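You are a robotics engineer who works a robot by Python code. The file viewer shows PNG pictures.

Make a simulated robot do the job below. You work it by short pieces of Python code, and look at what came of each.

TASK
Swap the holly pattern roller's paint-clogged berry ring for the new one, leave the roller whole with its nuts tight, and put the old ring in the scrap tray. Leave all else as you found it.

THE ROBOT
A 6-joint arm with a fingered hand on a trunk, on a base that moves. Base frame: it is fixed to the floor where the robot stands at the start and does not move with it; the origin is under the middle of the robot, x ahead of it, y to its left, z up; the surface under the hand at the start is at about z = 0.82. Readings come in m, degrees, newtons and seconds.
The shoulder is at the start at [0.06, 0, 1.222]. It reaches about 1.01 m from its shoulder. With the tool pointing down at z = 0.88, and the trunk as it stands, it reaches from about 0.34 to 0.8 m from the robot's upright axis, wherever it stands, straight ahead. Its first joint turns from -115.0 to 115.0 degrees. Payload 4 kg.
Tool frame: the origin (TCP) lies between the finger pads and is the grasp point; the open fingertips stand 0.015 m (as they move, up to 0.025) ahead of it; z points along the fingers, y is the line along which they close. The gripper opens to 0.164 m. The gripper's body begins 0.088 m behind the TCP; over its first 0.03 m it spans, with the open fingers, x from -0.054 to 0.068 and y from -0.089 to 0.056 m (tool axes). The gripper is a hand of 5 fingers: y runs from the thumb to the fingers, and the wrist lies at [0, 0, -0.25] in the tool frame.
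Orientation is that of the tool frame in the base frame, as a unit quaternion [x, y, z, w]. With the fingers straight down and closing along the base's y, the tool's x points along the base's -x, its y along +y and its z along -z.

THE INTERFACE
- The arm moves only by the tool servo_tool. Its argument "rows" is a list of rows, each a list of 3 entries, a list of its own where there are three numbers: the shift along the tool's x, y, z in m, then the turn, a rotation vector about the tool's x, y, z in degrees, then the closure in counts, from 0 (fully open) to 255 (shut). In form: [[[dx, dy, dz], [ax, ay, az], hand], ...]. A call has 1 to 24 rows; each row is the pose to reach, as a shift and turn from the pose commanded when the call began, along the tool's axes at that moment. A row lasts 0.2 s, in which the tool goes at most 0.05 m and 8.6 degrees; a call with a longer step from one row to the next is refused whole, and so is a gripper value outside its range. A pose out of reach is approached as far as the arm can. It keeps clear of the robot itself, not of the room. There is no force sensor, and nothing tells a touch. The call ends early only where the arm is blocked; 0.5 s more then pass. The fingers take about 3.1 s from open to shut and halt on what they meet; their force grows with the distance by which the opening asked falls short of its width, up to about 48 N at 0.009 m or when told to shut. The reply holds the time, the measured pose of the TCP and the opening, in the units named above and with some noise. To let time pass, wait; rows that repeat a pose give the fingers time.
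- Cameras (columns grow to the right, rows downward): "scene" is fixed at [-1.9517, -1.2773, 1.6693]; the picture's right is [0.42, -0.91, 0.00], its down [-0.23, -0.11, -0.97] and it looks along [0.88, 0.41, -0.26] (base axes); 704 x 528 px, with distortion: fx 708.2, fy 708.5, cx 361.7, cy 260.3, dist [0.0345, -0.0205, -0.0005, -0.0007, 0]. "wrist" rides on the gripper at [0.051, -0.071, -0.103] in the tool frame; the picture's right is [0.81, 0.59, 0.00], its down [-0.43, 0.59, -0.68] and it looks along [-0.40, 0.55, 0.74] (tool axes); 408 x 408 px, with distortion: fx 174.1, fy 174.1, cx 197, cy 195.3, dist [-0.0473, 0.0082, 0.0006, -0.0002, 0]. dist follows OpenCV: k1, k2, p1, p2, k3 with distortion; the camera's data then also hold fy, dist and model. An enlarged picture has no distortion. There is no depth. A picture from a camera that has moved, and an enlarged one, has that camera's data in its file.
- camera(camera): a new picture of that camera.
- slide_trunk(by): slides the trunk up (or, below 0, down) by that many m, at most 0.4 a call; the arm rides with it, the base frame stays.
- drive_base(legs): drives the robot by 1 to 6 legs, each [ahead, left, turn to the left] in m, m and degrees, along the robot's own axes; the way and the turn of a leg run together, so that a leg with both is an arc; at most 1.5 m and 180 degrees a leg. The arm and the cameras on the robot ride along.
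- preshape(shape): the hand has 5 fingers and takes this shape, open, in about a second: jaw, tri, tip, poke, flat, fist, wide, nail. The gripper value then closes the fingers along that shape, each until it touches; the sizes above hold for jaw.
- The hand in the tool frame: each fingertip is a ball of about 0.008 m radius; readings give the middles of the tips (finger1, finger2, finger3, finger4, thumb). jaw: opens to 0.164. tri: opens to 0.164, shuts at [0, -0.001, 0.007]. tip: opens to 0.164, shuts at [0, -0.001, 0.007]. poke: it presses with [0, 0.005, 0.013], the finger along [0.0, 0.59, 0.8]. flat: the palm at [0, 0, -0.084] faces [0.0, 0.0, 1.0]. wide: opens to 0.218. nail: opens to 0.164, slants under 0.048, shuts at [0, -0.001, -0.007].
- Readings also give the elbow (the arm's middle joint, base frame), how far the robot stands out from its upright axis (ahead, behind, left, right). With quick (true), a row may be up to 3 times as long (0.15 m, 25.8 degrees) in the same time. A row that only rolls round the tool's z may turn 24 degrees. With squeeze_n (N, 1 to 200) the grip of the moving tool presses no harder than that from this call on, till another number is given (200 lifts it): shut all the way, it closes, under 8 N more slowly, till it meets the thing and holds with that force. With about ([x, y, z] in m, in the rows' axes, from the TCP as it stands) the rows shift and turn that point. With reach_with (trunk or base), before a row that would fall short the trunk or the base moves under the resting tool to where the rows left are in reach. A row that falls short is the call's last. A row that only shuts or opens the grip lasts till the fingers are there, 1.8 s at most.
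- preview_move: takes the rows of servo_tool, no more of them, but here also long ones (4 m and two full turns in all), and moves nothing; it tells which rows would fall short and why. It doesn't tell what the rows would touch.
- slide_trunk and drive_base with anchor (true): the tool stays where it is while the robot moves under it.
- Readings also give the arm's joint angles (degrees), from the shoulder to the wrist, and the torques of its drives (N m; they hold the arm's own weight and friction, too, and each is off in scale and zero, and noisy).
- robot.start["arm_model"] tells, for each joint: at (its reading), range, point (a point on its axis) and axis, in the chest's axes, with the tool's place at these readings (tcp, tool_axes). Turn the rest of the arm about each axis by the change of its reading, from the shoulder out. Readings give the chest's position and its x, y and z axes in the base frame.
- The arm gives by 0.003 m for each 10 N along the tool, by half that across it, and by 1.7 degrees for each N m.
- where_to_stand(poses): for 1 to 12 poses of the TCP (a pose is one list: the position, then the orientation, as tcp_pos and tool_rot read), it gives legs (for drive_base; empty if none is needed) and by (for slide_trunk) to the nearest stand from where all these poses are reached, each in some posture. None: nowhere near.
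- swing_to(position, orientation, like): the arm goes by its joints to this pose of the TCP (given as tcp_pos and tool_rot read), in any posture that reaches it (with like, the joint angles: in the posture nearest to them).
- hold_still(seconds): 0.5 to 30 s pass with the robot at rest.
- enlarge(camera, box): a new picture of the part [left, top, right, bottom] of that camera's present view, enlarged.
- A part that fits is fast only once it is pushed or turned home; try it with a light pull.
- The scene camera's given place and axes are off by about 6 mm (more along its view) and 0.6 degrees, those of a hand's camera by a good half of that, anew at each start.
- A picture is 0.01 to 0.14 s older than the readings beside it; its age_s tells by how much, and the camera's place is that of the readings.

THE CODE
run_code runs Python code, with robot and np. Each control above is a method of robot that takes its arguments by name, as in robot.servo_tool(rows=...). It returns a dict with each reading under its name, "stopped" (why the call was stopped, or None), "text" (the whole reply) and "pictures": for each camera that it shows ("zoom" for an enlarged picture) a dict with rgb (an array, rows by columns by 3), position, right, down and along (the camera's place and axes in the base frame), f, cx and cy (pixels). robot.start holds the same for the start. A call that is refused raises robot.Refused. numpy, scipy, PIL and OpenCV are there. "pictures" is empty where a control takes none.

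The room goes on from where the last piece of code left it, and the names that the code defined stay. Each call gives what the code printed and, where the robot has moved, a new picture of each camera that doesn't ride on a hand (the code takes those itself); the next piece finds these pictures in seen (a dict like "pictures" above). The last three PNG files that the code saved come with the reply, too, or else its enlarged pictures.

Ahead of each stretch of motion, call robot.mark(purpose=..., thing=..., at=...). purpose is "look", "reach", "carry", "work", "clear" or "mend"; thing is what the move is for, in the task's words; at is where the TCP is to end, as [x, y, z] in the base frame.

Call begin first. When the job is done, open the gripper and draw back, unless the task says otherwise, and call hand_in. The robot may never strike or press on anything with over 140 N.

Request:
begin()

```text
The code runs in /workdir/runs/start0.
time_s: 0.0
tcp_pos: [0.5051, 0.1204, 1.089]
tool_rot: [0.0, 1.0, 0.0, -0.001]
opening: 0.164
shape: jaw
fingertips: [[0.0855, -0.0283, 0.0066], [0.052, 0.0723, 0.0069], [-0.053, 0.0724, 0.0068], [-0.0854, -0.028, 0.0071], [-0.0005, -0.0901, 0.0072]]
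joint angles: [-14.9, 12.8, 0.0, 114.9, 0.0, 52.3, -75.1]
joint torques: [0.94, -15.0, 0.92, -7.61, 0.21, 0.01, -0.1]
elbow: [0.1742, 0.0316, 1.5564]
trunk travel left (down, up): [-0.75, 0.24]
robot x, y, heading: [0.0001, -0.0027, 0.1]
stands out: [0.602, 0.351, 0.309, 0.308]
chest position: [0.0009, 0.001, 1.222]
chest axes: [[1.0, 0.0, -0.0011], [0.0, 1.0, -0.0012], [0.0011, 0.0012, 1.0]]
at 0 s; pictures: scene
```

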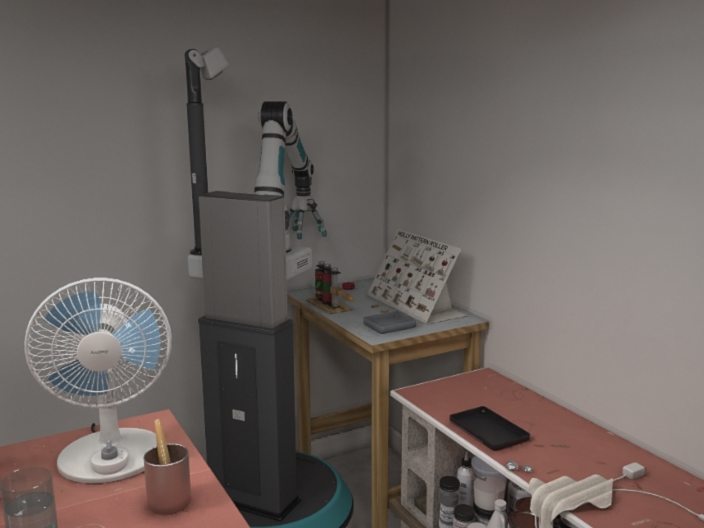

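```python
from PIL import Image
import cv2
print(robot.start.keys())
print(robot.start["arm_model"])
def save(p,name,scale=1):
    im=Image.fromarray(np.asarray(p['rgb']).astype(np.uint8))
    if scale!=1: im=im.resize((int(im.width*scale),int(im.height*scale)),Image.LANCZOS)
    im.save(name)
r=robot.enlarge(camera='scene',box=[295,245,385,325]); save(r['pictures']['zoom'],'a.png'); print(r['pictures']['zoom']['rgb'].shape)
r=robot.enlarge(camera='scene',box=[360,222,470,332]); save(r['pictures']['zoom'],'b.png')
r=robot.camera(camera='wrist'); w=r['pictures']['wrist']; save(w,'c.png',2)
print({k:v for k,v in w.items() if k!='rgb'})
```

```text
dict_keys(['stopped', 'text', 'time_s', 'tcp_pos', 'tool_rot', 'opening', 'shape', 'fingertips', 'joint angles', 'joint torques', 'elbow', 'trunk travel left (down, up)', 'robot x, y, heading', 'stands out', 'chest position', 'chest axes', 'pictures', 'arm_model'])
{'at': [-14.87, 12.8, 0.0, 114.94, 0.01, 52.26, -75.13], 'range': [[-112.0, 112.0], [-18.0, 155.0], [0.0, 0.0], [2.0, 147.0], [-164.0, 164.0], [-81.0, 81.0], [-172.0, 172.0]], 'point': [[0.0588, -0.0014, -0.0996], [0.0587, -0.0015, 0.0004], [0.0812, 0.0044, 0.1036], [0.1705, 0.0279, 0.3359], [0.2925, 0.0603, 0.2877], [0.5028, 0.1163, 0.1198], [0.5029, 0.1164, 0.0498]], 'axis': [[0.0011, 0.0012, -1.0], [-0.2566, 0.9665, 0.0009], [0.0, 0.0, 0.0], [-0.2566, 0.9665, 0.0009], [0.7651, 0.2037, -0.6109], [-0.2566, 0.9665, 0.001], [0.0012, 0.0013, -1.0]], 'slides': [False, False, False, False, False, False, False], 'tcp': [0.5031, 0.1167, -0.1302], 'tool_axes': [[-1.0, 0.0, -0.0012], [0.0, 1.0, 0.0013], [0.0012, 0.0013, -1.0]]}
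(525, 704, 3)
{'position': array([0.4533, 0.0488, 1.1924]), 'right': array([-8.096e-01,  5.870e-01, -1.000e-04]), 'down': array([0.4324, 0.5965, 0.6761]), 'along': array([ 0.397 ,  0.5474, -0.7368]), 'f': 174.1, 'cx': 197.0, 'cy': 195.3, 'fy': 174.1, 'dist': array([-0.0473,  0.0082,  0.0006, -0.0002,  0.    ]), 'model': 'radial', 'age_s': 0.039}
at 0 s; pictures: a.png, b.png, c.png
```

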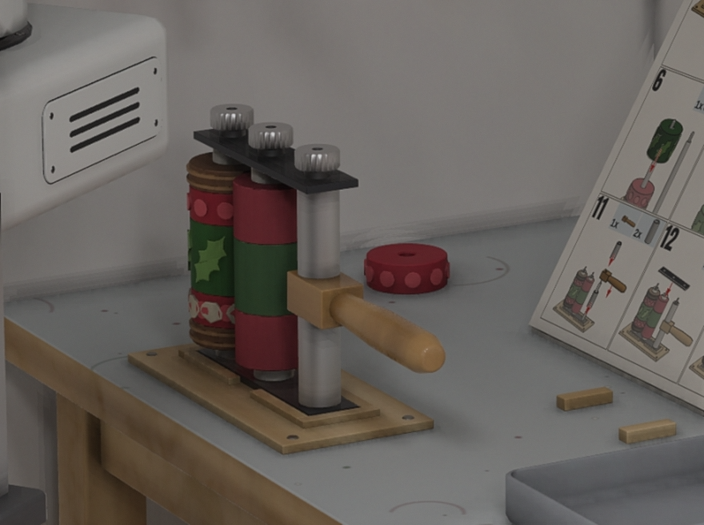

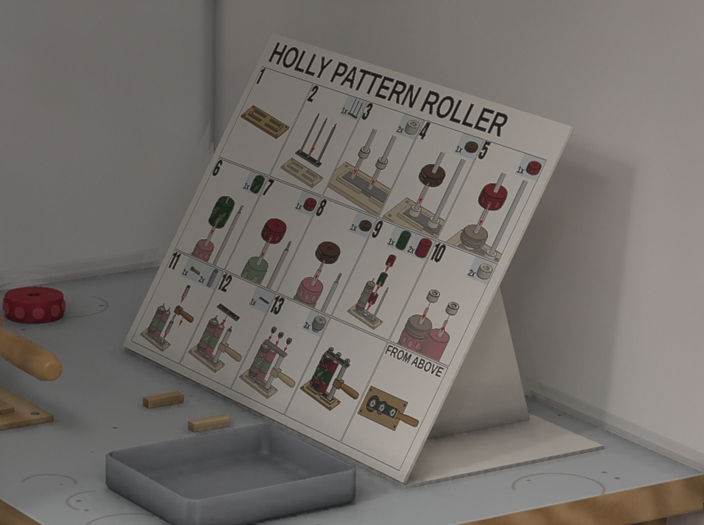

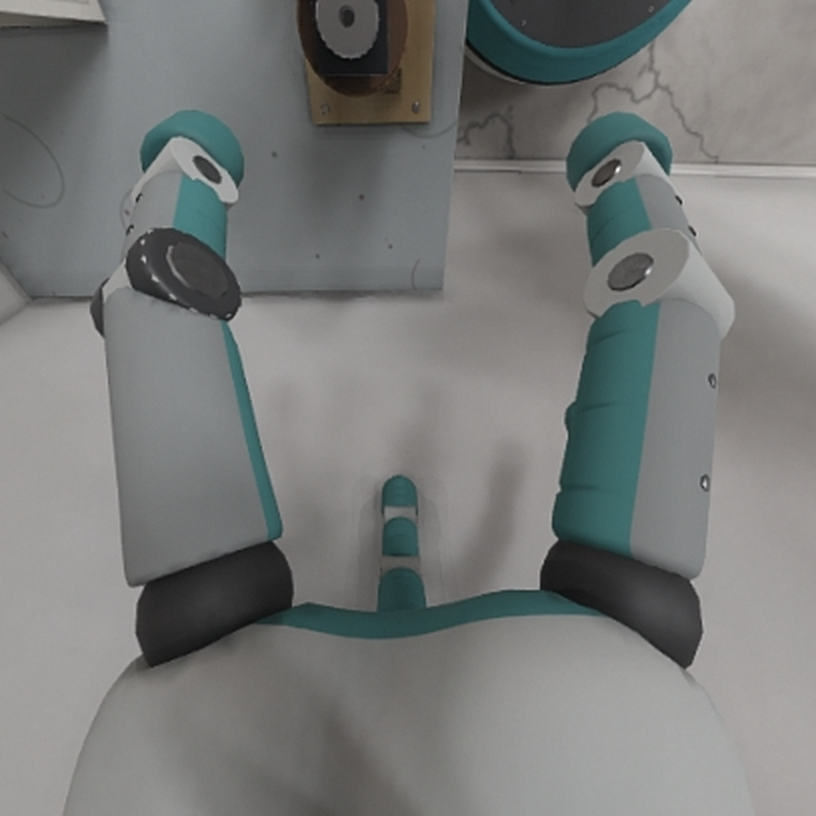

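```python
def zoom(cam,box,name,scale=1):
    r=robot.enlarge(camera=cam,box=box); p=r['pictures']['zoom']; save(p,name,scale); return p
zoom('scene',[385,228,465,288],'a.png',1.5)
zoom('scene',[365,265,445,325],'b.png',1.5)
p=zoom('scene',[305,255,365,320],'c.png',1.5)
print({k:v for k,v in p.items() if k!='rgb'}, p['rgb'].shape)
```

```text
{'position': array([-1.9517, -1.2773,  1.6693]), 'right': array([ 0.4232, -0.906 ,  0.    ]), 'down': array([-0.2316, -0.1082, -0.9668]), 'along': array([ 0.8759,  0.4092, -0.2557]), 'f': 5720.1, 'cx': 567.4, 'cy': 42.8, 'age_s': 0.068} (525, 704, 3)
at 0 s; pictures: a.png, b.png, c.png
```

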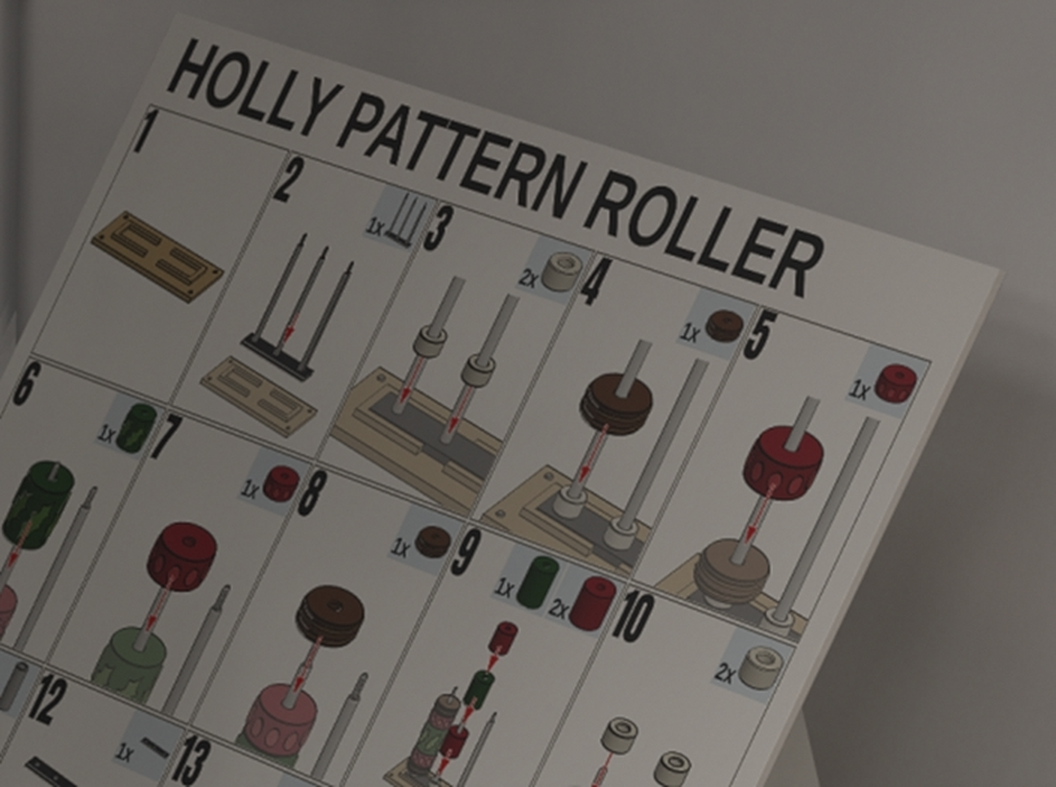

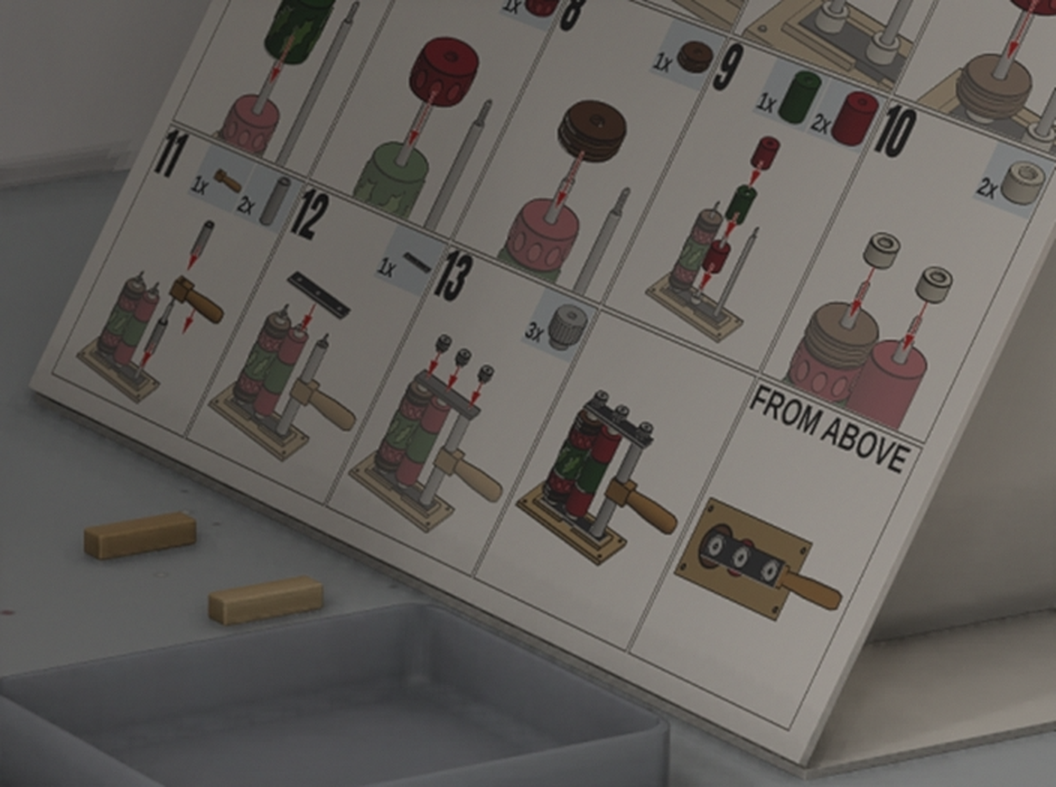

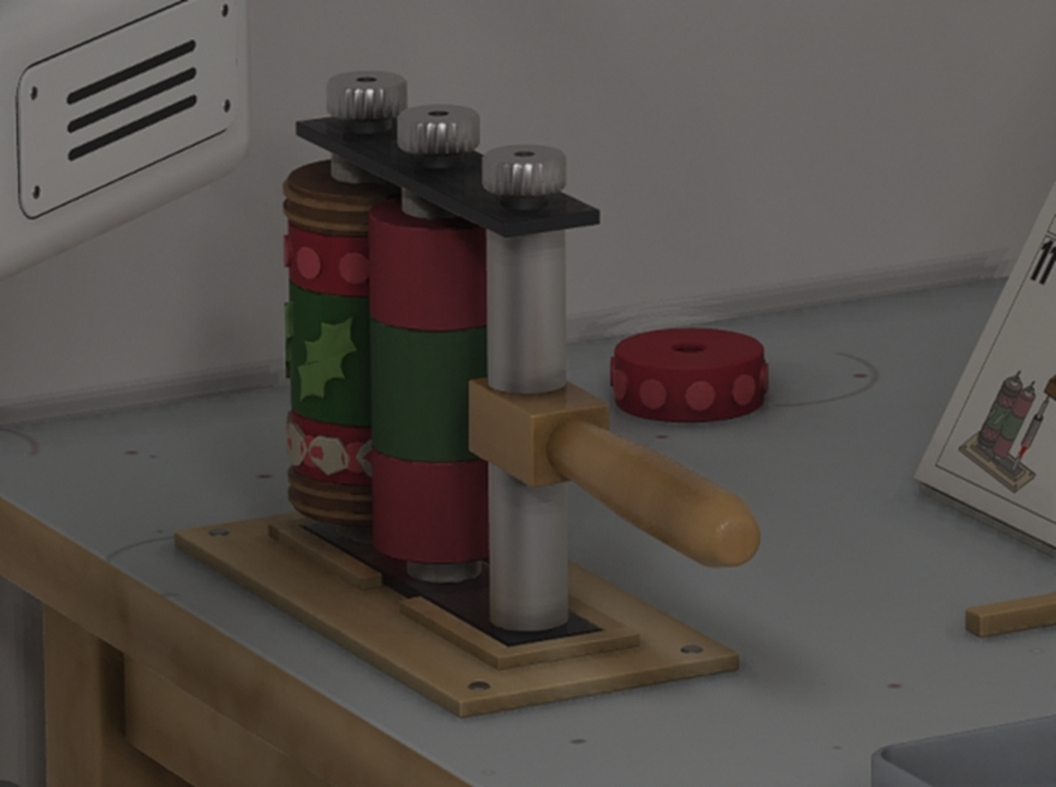

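```python
from scipy.spatial.transform import Rotation as Rot
from scipy.optimize import least_squares
S0=robot.start
Z={}
Z['hand0']=zoom('scene',[270,165,350,245],'a.png',1.5)
Z['w0']=zoom('wrist',[130,0,250,120],'b.png',2)
Z['table']=zoom('scene',[280,235,500,400],'c.png',1.5)
for k,p in Z.items(): print(k,{a:v for a,v in p.items() if a!='rgb'}, p['rgb'].shape)
```

```text
hand0 {'position': array([-1.9517, -1.2773,  1.6693]), 'right': array([ 0.4232, -0.906 ,  0.    ]), 'down': array([-0.2316, -0.1082, -0.9668]), 'along': array([ 0.8759,  0.4092, -0.2557]), 'f': 4649.8, 'cx': 691.0, 'cy': 625.0, 'age_s': 0.068} (525, 704, 3)
w0 {'position': array([0.4533, 0.0488, 1.1924]), 'right': array([-8.096e-01,  5.870e-01, -1.000e-04]), 'down': array([0.4324, 0.5965, 0.6761]), 'along': array([ 0.397 ,  0.5474, -0.7368]), 'f': 542.4, 'cx': 226.8, 'cy': 644.6, 'age_s': 0.039} (408, 408, 3)
table {'position': array([-1.9517, -1.2773,  1.6693]), 'right': array([ 0.4232, -0.906 ,  0.    ]), 'down': array([-0.2316, -0.1082, -0.9668]), 'along': array([ 0.8759,  0.4092, -0.2557]), 'f': 2255.7, 'cx': 261.8, 'cy': 80.3, 'age_s': 0.068} (525, 704, 3)
at 0 s; pictures: a.png, b.png, c.png
```

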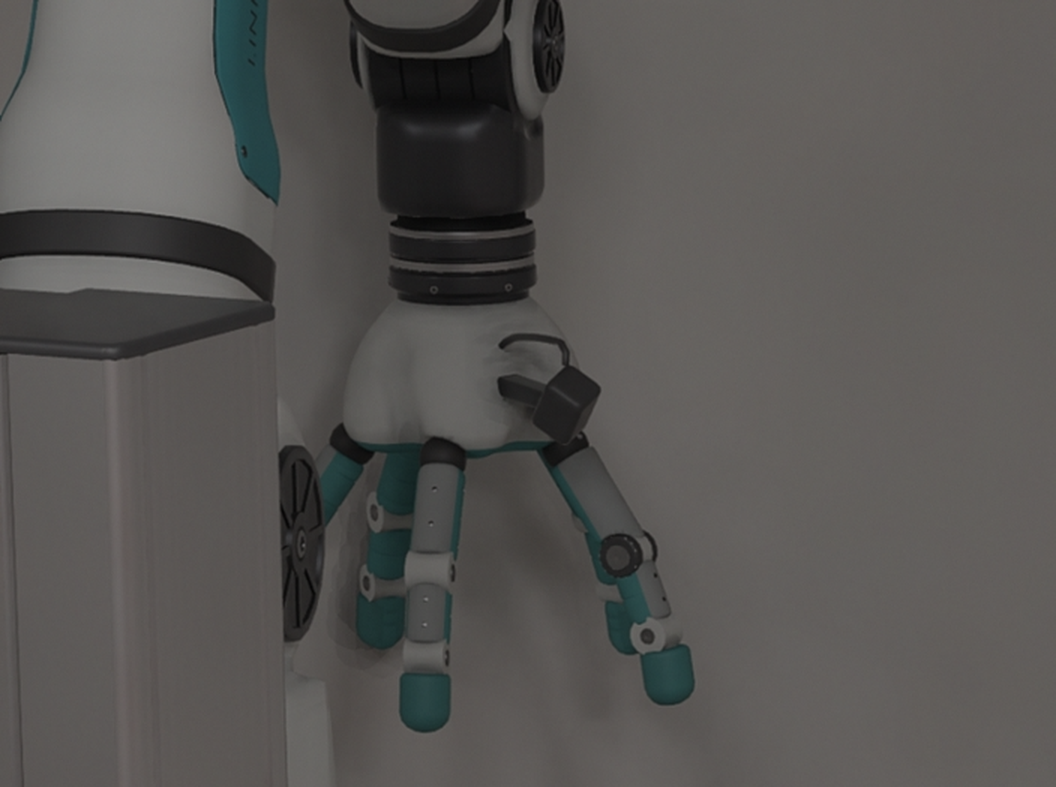

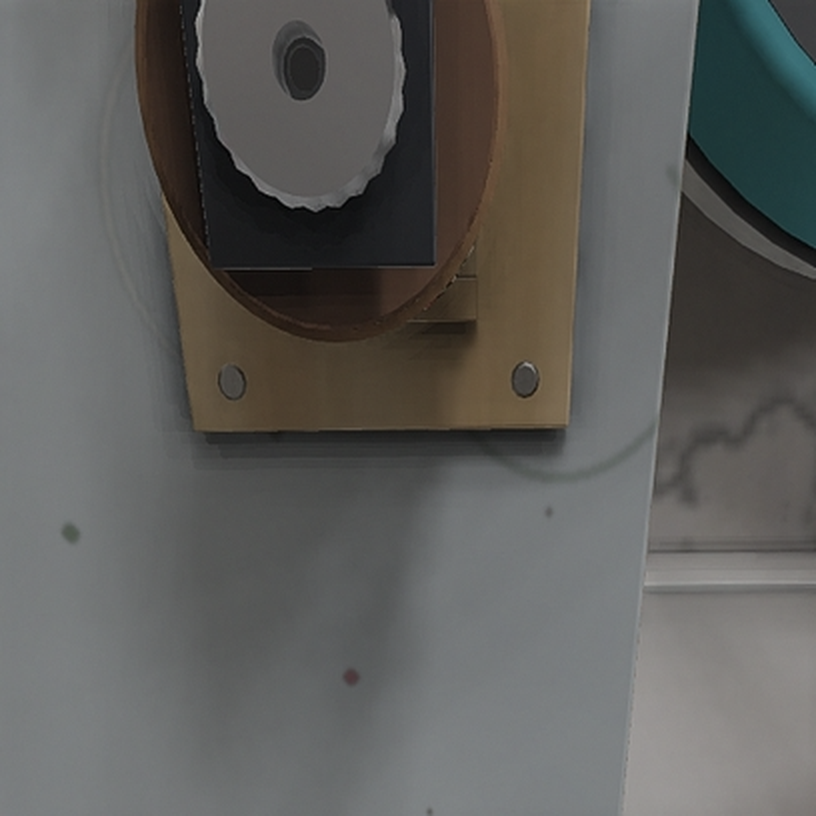

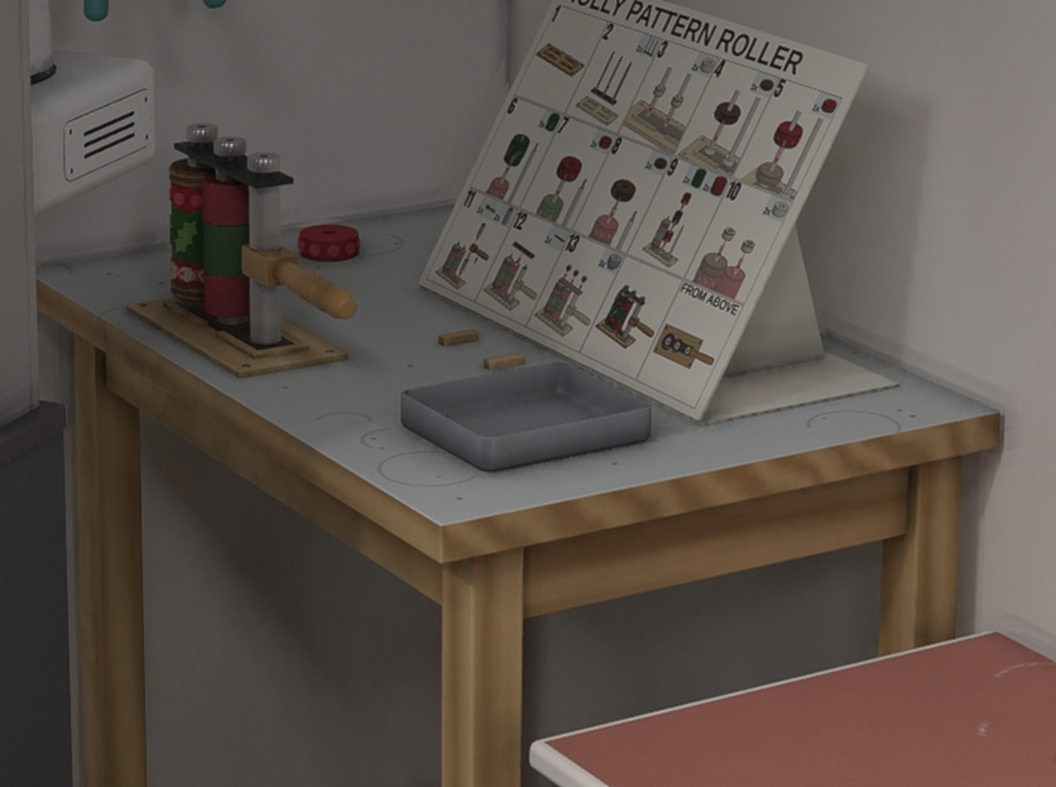

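```python
np.set_printoptions(precision=4,suppress=True,linewidth=160)
def camR(p):
    M=np.stack([p['right'],p['down'],p['along']],1).astype(float)
    u,s,vt=np.linalg.svd(M); return u@vt
CORR={'scene':(np.zeros(3),np.zeros(3))}
def isscene(p): return abs(p['position'][0]+1.9517)<1e-3
def pose(p):
    R=camR(p); c=np.array(p['position'],float)
    if isscene(p):
        rv,dc=CORR['scene']; return R@Rot.from_rotvec(rv).as_matrix(), c+dc
    if 'wrist' in CORR:
        rv,dc=CORR['wrist']; return R@Rot.from_rotvec(rv).as_matrix(), c+R@dc
    return R,c
def Kd(p):
    K=np.array([[p['f'],0,p['cx']],[0,p.get('fy',p['f']),p['cy']],[0,0,1.]])
    return K,np.array(p.get('dist',np.zeros(5)),float)
def proj(p,X,s=1):
    R,c=pose(p); K,d=Kd(p); X=np.atleast_2d(X).astype(float)
    Y=(X-c)@R
    uv,_=cv2.projectPoints(Y.reshape(-1,1,3),np.zeros(3),np.zeros(3),K,d)
    return (uv.reshape(-1,2)+0.5)*s-0.5
def ray(p,uv,s=1):
    R,c=pose(p); K,d=Kd(p)
    q=(np.array(uv,float)+0.5)/s-0.5
    n=cv2.undistortPointsIter(q.reshape(1,1,2),K,d,None,None,(cv2.TERM_CRITERIA_COUNT|cv2.TERM_CRITERIA_EPS,50,1e-9)).ravel()
    v=R@np.array([n[0],n[1],1.]); return c,v/np.linalg.norm(v)
def onz(p,uv,z,s=1):
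    c,v=ray(p,uv,s); return c+v*(z-c[2])/v[2]
def tri(*rays):
    A=np.zeros((3,3));b=np.zeros(3)
    for c,v in rays:
        M=np.eye(3)-np.outer(v,v);A+=M;b+=M@c
    X=np.linalg.solve(A,b)
    return X,[round(float(np.linalg.norm(np.cross(X-c,v))),4) for c,v in rays]
def tips(r):
    R=Rot.from_quat(r['tool_rot']).as_matrix(); return np.array(r['tcp_pos'])+np.array(r['fingertips'])@R.T
T0=tips(S0); print(T0)
print(proj(Z['hand0'],T0,1.5))
obs={0:(425,707),4:(668,680),2:(381,625),3:(630,632)}
def f(x):
    CORR['scene']=(x,np.zeros(3))
    return np.concatenate([proj(Z['hand0'],T0[i],1.5)[0]-o for i,o in obs.items()]+[x*100])
o=least_squares(f,np.zeros(3)); print(np.degrees(o.x),o.fun); f(o.x)
Z['roll0']=p if False else zoom('scene',[305,255,365,320],'c.png',1.5)
print('nut',tri(ray(Z['roll0'],(367,79),1.5),ray(Z['w0'],(300,55),2)))
print('screw',tri(ray(Z['roll0'],(219,532),1.5),ray(Z['w0'],(525,380),2)))
print('corner',tri(ray(Z['roll0'],(175,534),1.5),ray(Z['w0'],(570,427),2)))
print('barcorner',tri(ray(Z['roll0'],(297,122),1.5),ray(Z['w0'],(436,265),2)))
print('spot',tri(ray(Z['roll0'],(264,477),1.5),ray(Z['w0'],(351,677),2)))
```

```text
[[0.4196 0.0921 1.0826]
 [0.4531 0.1927 1.0822]
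 [0.5581 0.1928 1.0821]
 [0.5905 0.0924 1.0817]
 [0.5056 0.0303 1.0818]]
[[443.5161 611.9259]
 [270.3359 575.3383]
 [399.104  529.3682]
 [644.9178 536.4288]
 [681.1099 587.003 ]]
[0.7599 0.1233 0.2456] [ 2.5255  0.1048 -3.0269  1.2093  1.8678 -0.1821 -1.3846 -1.1559  1.3263  0.2151  0.4287]
nut (array([0.4567, 0.0177, 0.9815]), [0.0012, 0.0012])
screw (array([0.4485, 0.0722, 0.8218]), [0.001, 0.001])
corner (array([0.4442, 0.0871, 0.8205]), [0.0014, 0.0014])
barcorner (array([0.4543, 0.0432, 0.9649]), [0.0015, 0.0015])
spot (array([0.5312, 0.1003, 0.8147]), [0.0008, 0.0008])
at 0 s; pictures: c.png
```

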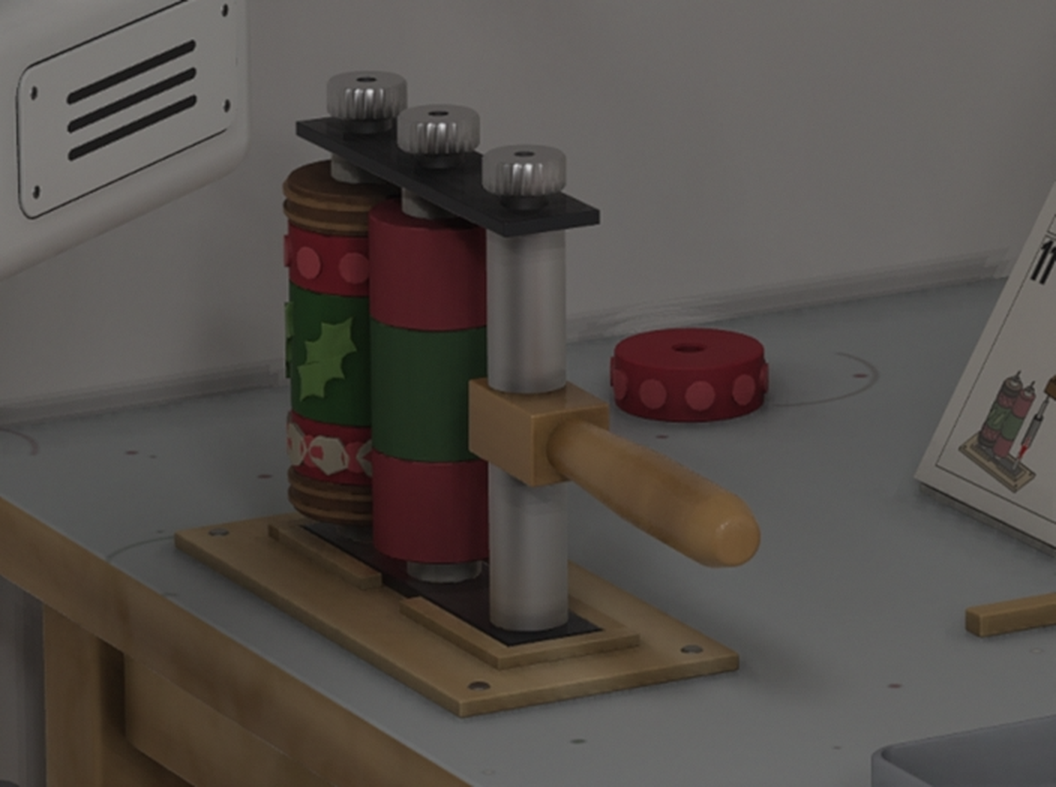

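```python
P=Z['roll0']; T=Z['table']
zt=0.8147
N=[onz(P,uv,0.9815,1.5) for uv in [(367,79),(438.5,114),(525,154)]]
print(np.array(N), [np.linalg.norm(N[i]-N[i+1]) for i in range(2)], np.degrees(np.arctan2(*(N[0]-N[2])[1::-1])))
print('jig',[onz(P,uv,0.8205,1.5) for uv in [(175,534),(463,707),(738,656)]])
print('jig wrist',[onz(Z['w0'],uv,0.8205,2) for uv in [(570,427),(195,430),(590,0)]])
print('edge wrist',[onz(Z['w0'],uv,zt,2) for uv in [(697,0),(622,815)]])
print('table',[onz(T,uv,zt,1.5) for uv in [(40,280),(441,526),(999,412)]])
print('newring',onz(P,(689,348),zt+0.019,1.5))
print('blocks',[onz(T,uv,zt+0.008,1.5) for uv in [(441,339),(476,332),(486,362),(522,355)]])
print('tray',[onz(T,uv,zt+0.025,1.5) for uv in [(400,392),(485,440),(652,404),(558,360)]])
print('card',[onz(T,uv,zt,1.5) for uv in [(418,283),(700,422),(900,385)]])
# heights on the near silhouette of the pattern stack
def zat(p,uv,xy,s=1):
    c,v=ray(p,uv,s); t=((np.array(xy[:2])-c[:2])@v[:2])/(v[:2]@v[:2]); return (c+t*v)
A=np.array([0.4567,0.0177]); c,v=ray(P,(360,300),1.5); vh=v[:2]/np.linalg.norm(v[:2])
for nm,y in [('brown top',202),('berry top',238),('holly top',295),('old top',427),('old bot',486),('brown bot',524)]:
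    print(nm, zat(P,(360,y),A-0.025*vh,1.5))
w=robot.camera(camera='wrist')['pictures']['wrist']
print('far corner',onz(w,(443,289),zt,2),onz(w,(30,297),zt,2),'card',onz(w,(104,22),zt,2))
Z['r1']=zoom('scene',[311,258,341,308],'a.png',2)
Z['r2']=zoom('scene',[335,275,395,320],'b.png',1.5)
```

```text
[[ 0.4579  0.017   0.9815]
 [ 0.4264 -0.0259  0.9815]
 [ 0.3922 -0.0746  0.9815]] [np.float64(0.05318749834320718), np.float64(0.05949636674297976)] 54.35221988584752
jig [array([0.4445, 0.0857, 0.8205]), array([ 0.3209, -0.0867,  0.8205]), array([ 0.4029, -0.1431,  0.8205])]
jig wrist [array([0.4435, 0.0884, 0.8205]), array([0.5257, 0.0296, 0.8205]), array([0.4005, 0.0275, 0.8205])]
edge wrist [array([0.3801, 0.0413, 0.8147]), array([0.4835, 0.1868, 0.8147])]
table [array([0.497 , 0.2016, 0.8147]), array([ 0.0933, -0.3637,  0.8147]), array([ 0.4947, -0.6564,  0.8147])]
newring [0.6771 0.0074 0.8337]
blocks [array([ 0.4637, -0.1982,  0.8227]), array([ 0.4928, -0.2168,  0.8227]), array([ 0.4234, -0.2558,  0.8227]), array([ 0.4519, -0.2751,  0.8227])]
tray [array([ 0.2812, -0.2454,  0.8397]), array([ 0.2071, -0.3482,  0.8397]), array([ 0.3337, -0.431 ,  0.8397]), array([ 0.4035, -0.3259,  0.8397])]
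card [array([ 0.6244, -0.1045,  0.8147]), array([ 0.3777, -0.454 ,  0.8147]), array([ 0.5266, -0.5679,  0.8147])]
brown top [0.4338 0.0075 0.9466]
berry top [0.4337 0.0077 0.9345]
holly top [0.4335 0.008  0.9152]
old top [0.4332 0.0087 0.8702]
old bot [0.433 0.009 0.85 ]
brown bot [0.4329 0.0092 0.8369]
far corner [0.5163 0.2318 0.8147] [ 0.9262 -0.0598  0.8147] card [ 0.6111 -0.115   0.8147]
at 0 s; pictures: a.png, b.png
```

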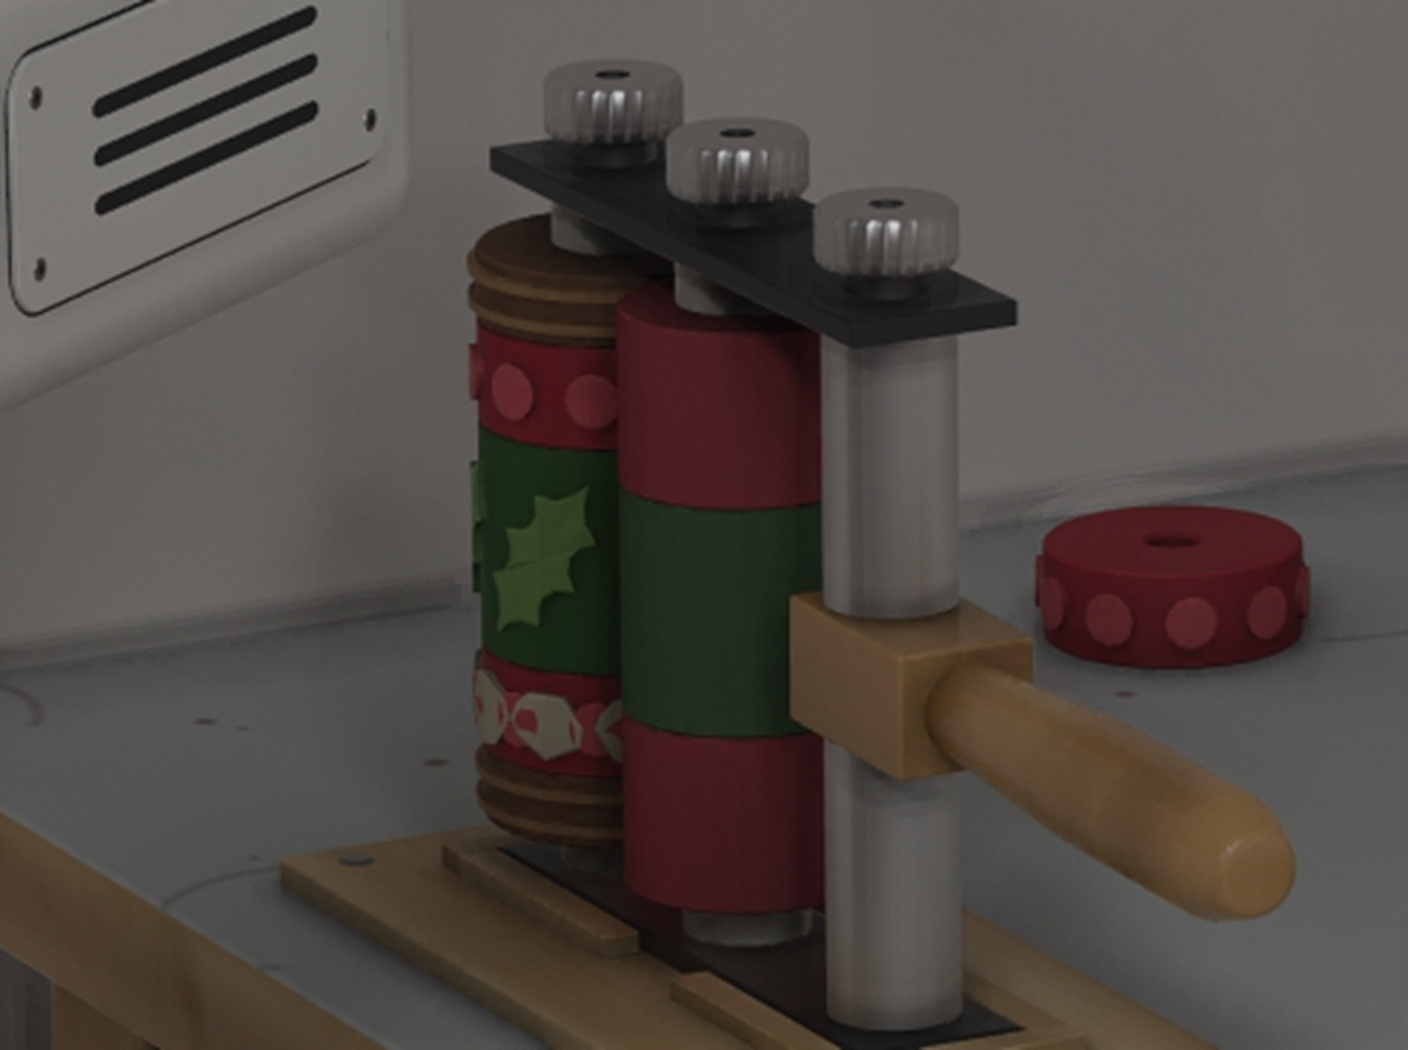

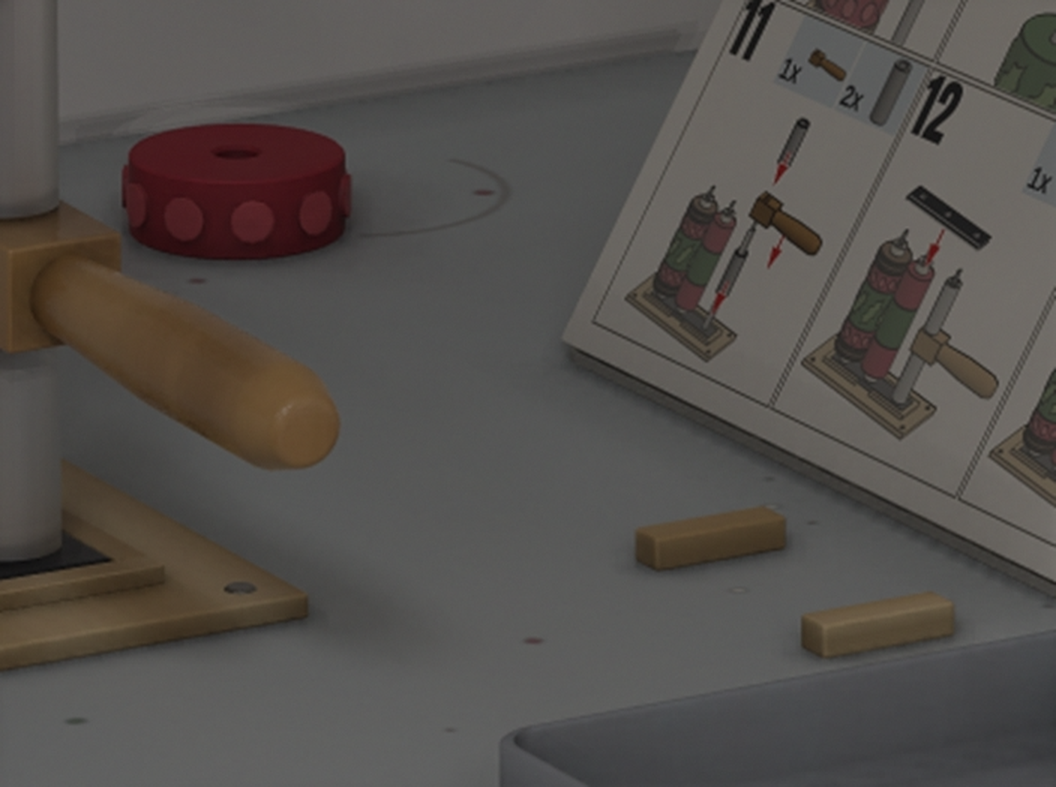

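```python
robot.mark(purpose='reach',thing='thumb nut of the pattern axle',at=[0.457,0.018,0.983])
r=robot.preshape(shape='tri'); print(r['text'])
Z['hand1']=zoom('scene',[270,165,350,245],'a.png',1.5)
w=robot.camera(camera='wrist')['pictures']['wrist']; save(w,'b.png',2)
```

```text
time_s: 0.9
tcp_pos: [0.5049, 0.1205, 1.089]
tool_rot: [0.0, 1.0, 0.0, -0.001]
opening: 0.164
shape: tri
fingertips: [[0.1089, -0.0351, -0.0083], [0.052, 0.0723, 0.0069], [-0.053, 0.0724, 0.0068], [-0.1089, -0.0348, -0.0084], [-0.0005, -0.0901, 0.0072]]
joint angles: [-14.9, 12.8, 0.0, 114.9, -0.1, 52.3, -75.1]
joint torques: [0.85, -14.69, 0.64, -7.59, 0.19, 0.03, -0.12]
elbow: [0.1742, 0.0316, 1.5564]
trunk travel left (down, up): [-0.75, 0.24]
robot x, y, heading: [0.0001, -0.0027, 0.1]
stands out: [0.628, 0.351, 0.309, 0.308]
chest position: [0.001, 0.001, 1.222]
chest axes: [[1.0, 0.0, -0.0011], [0.0, 1.0, -0.0012], [0.0011, 0.0012, 1.0]]
at 1 s; pictures: scene, a.png, b.png
```

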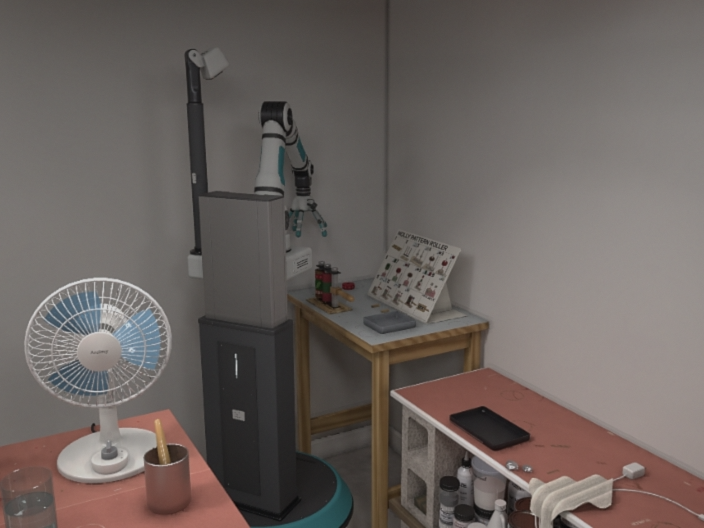

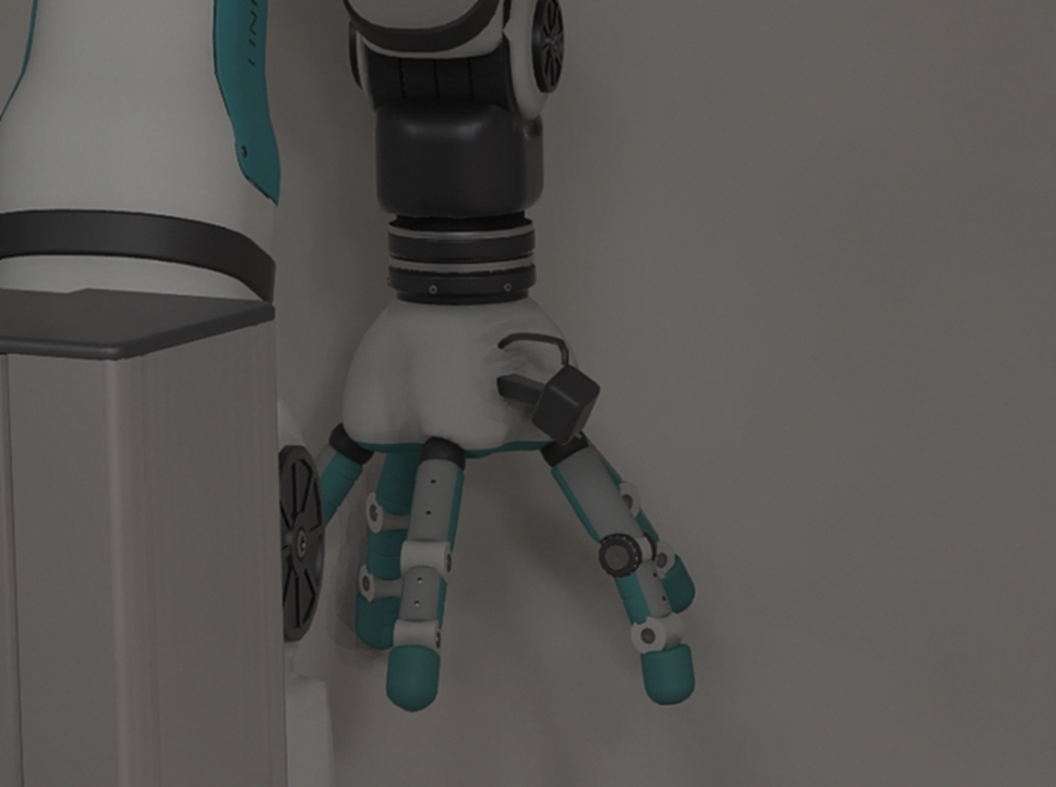

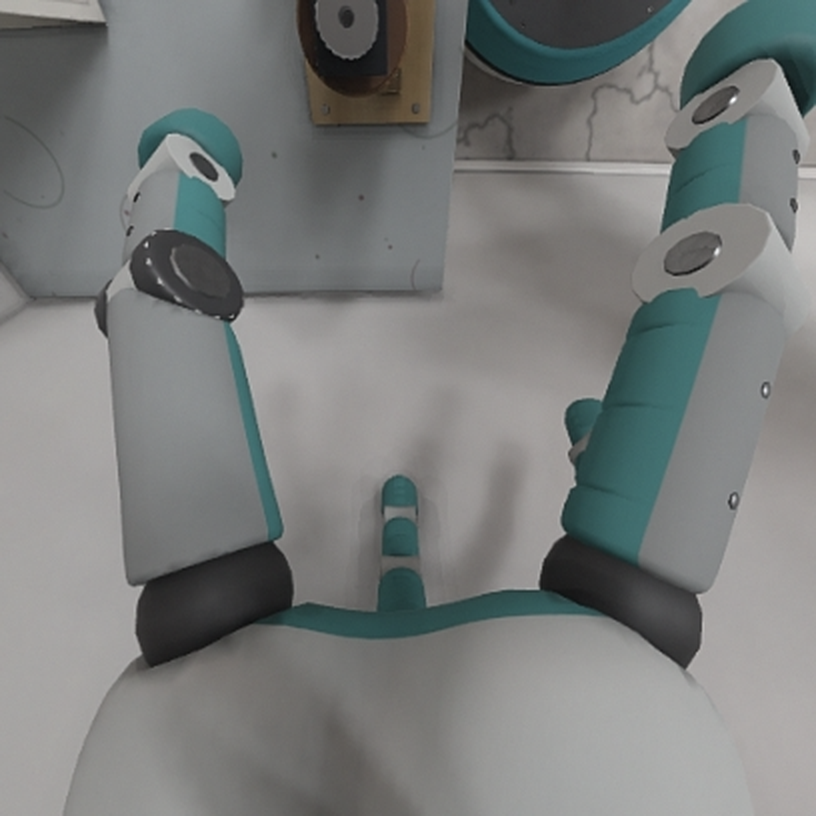

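```python
R0=Rot.from_quat([0,1,0,0])
def RY(yaw): return Rot.from_euler('z',yaw,degrees=True)*R0
def avg(n=6):
    rs=[robot.camera(camera='wrist') for _ in range(n)]
    return rs
rs=avg(4); print(rs[0].keys()); print([r.get('tcp_pos') for r in rs],[r['pictures']['wrist']['position'] for r in rs])
ST=dict(p=np.array([0.505,0.1204,1.089]),R=RY(0),g=0,last=S0)
def G(op): return float(np.clip(255*(1-op/0.164),0,255))
def yawof(R): 
    x=R.apply([-1,0,0]); return np.degrees(np.arctan2(x[1],x[0]))
def show(r):
    R=Rot.from_quat(r['tool_rot'])
    print('t',r['time_s'],'stop',r['stopped'],'tcp',r['tcp_pos'],'err mm',np.round((np.array(r['tcp_pos'])-ST['p'])*1000,1),'rot err',np.round((R*ST['R'].inv()).as_rotvec(degrees=True),2),'open',r['opening'])
    print('  j',r['joint angles'],'tq',r['joint torques'])
def torows(P):
    rows=[];prev=np.zeros(3)
    for p,R,g in P:
        d=ST['R'].inv().apply(p-ST['p']); rv=(ST['R'].inv()*R).as_rotvec(degrees=True)
        n=np.linalg.norm(rv)
        if n>1e-6:
            c=[rv*(1+k*360/n) for k in (-1,0,1)]; rv=min(c,key=lambda a:np.linalg.norm(a-prev))
        prev=rv
        rows.append([[round(float(a),5) for a in d],[round(float(a),3) for a in rv],int(round(g))])
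    return rows
def send(P,quiet=False,**kw):
    r=None
    for i in range(0,len(P),24):
        Q=P[i:i+24]
        r=robot.servo_tool(rows=torows(Q),**kw)
        ST['p'],ST['R'],ST['g']=np.array(Q[-1][0]),Q[-1][1],Q[-1][2]; ST['last']=r
        if r['stopped']:
            print('STOPPED',r['text']); raise RuntimeError('stopped')
    if not quiet: show(r)
    return r
def ease(n):
    t=np.arange(1,n+1)/n
    if n<=2: return t
    a=min(0.35,2.0/n); v=1/(1-a)
    return np.where(t<a,v*t*t/(2*a),np.where(t>1-a,1-v*(1-t)**2/(2*a),v*(t-a/2)))
def seg(p1,dyaw=0,g=None,R1=None,frm=None,v=0.035,w=8.2,n=None):
    p0,Ra,g0=frm if frm else (ST['p'],ST['R'],ST['g'])
    p1=np.array(p1,float); g=g0 if g is None else g
    rv=np.array([0,0,dyaw],float) if R1 is None else (R1*Ra.inv()).as_rotvec(degrees=True)
    if n is None:
        n=1
        while True:
            m=np.diff(np.r_[0,ease(n)]).max()
            if m*np.linalg.norm(p1-p0)<=v and m*np.linalg.norm(rv)<=w: break
            n+=1
    return [(p0+(p1-p0)*s,Rot.from_rotvec(rv*s,degrees=True)*Ra,g0+(g-g0)*s) for s in ease(n)]
VIEWS=[]
def look(name='a.png',s=2):
    r=robot.camera(camera='wrist'); w=r['pictures']['wrist']; save(w,name,s); return w
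robot.mark(purpose='reach',thing='thumb nut of the pattern axle',at=[0.457,0.018,0.983])
r=send(seg([0.455,0.01,1.075],dyaw=-120,g=G(0.08)))
print(r['fingertips'])
W1=look('a.png')
```

```text
dict_keys(['stopped', 'text', 'taken', 'pictures'])
[None, None, None, None] [array([0.4533, 0.049 , 1.1926]), array([0.4533, 0.049 , 1.1926]), array([0.4533, 0.049 , 1.1926]), array([0.4533, 0.049 , 1.1926])]
t 5.4 stop None tcp [0.4546, 0.0069, 1.077] err mm [-0.4 -3.1  2. ] rot err [-0.47  0.13  0.  ] open 0.0801
  j [-1.2, 4.9, 0.0, 127.3, -0.4, 47.9, 31.4] tq [1.04, -12.2, 0.87, -6.97, 0.29, 0.01, -0.14]
[[0.1134, -0.0376, -0.0113], [0.0278, 0.0392, 0.0058], [-0.0278, 0.0396, 0.0058], [-0.1124, -0.0377, -0.0116], [-0.0005, -0.0474, 0.0056]]
at 5 s; pictures: scene, a.png
```

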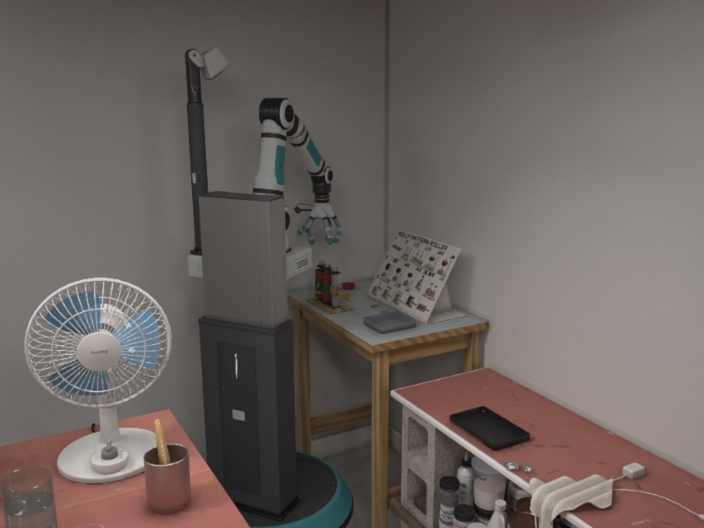

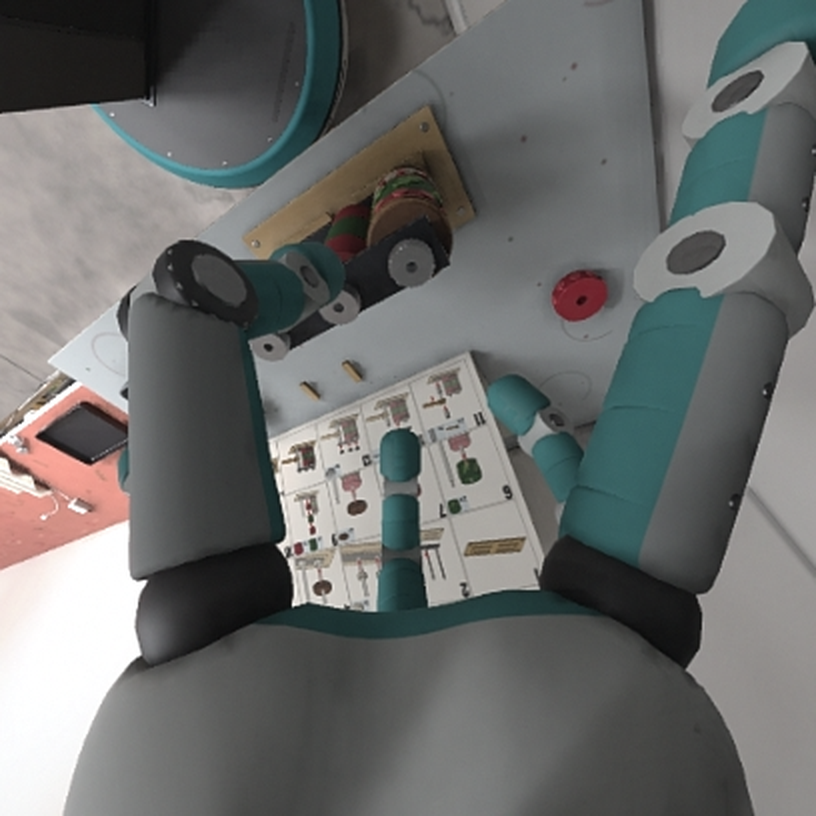

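```python
Z['w1a']=zoom('wrist',[115,40,255,180],'a.png',2.5)
Z['w1b']=zoom('wrist',[170,100,240,170],'b.png',2.5)
Z['w1c']=zoom('wrist',[245,100,325,180],'c.png',2.5)
Z['w1d']=zoom('wrist',[120,140,200,220],'d.png',2.5)
Z['hand2']=zoom('scene',[290,200,360,270],'e.png',1.5); TIP2=tips(r); ST1=r
for n in 'abcd': pass
im=Image.new('RGB',(2040,1020)); im.paste(Image.open('a.png'),(0,0)); im.paste(Image.open('b.png'),(1020,0)); im.save('ab.png')
im=Image.new('RGB',(2040,1020)); im.paste(Image.open('c.png'),(0,0)); im.paste(Image.open('d.png'),(1020,0)); im.save('cd.png')
Image.open('e.png').save('e2.png')
```

```text
at 5 s; pictures: d.png, e.png, e2.png
```

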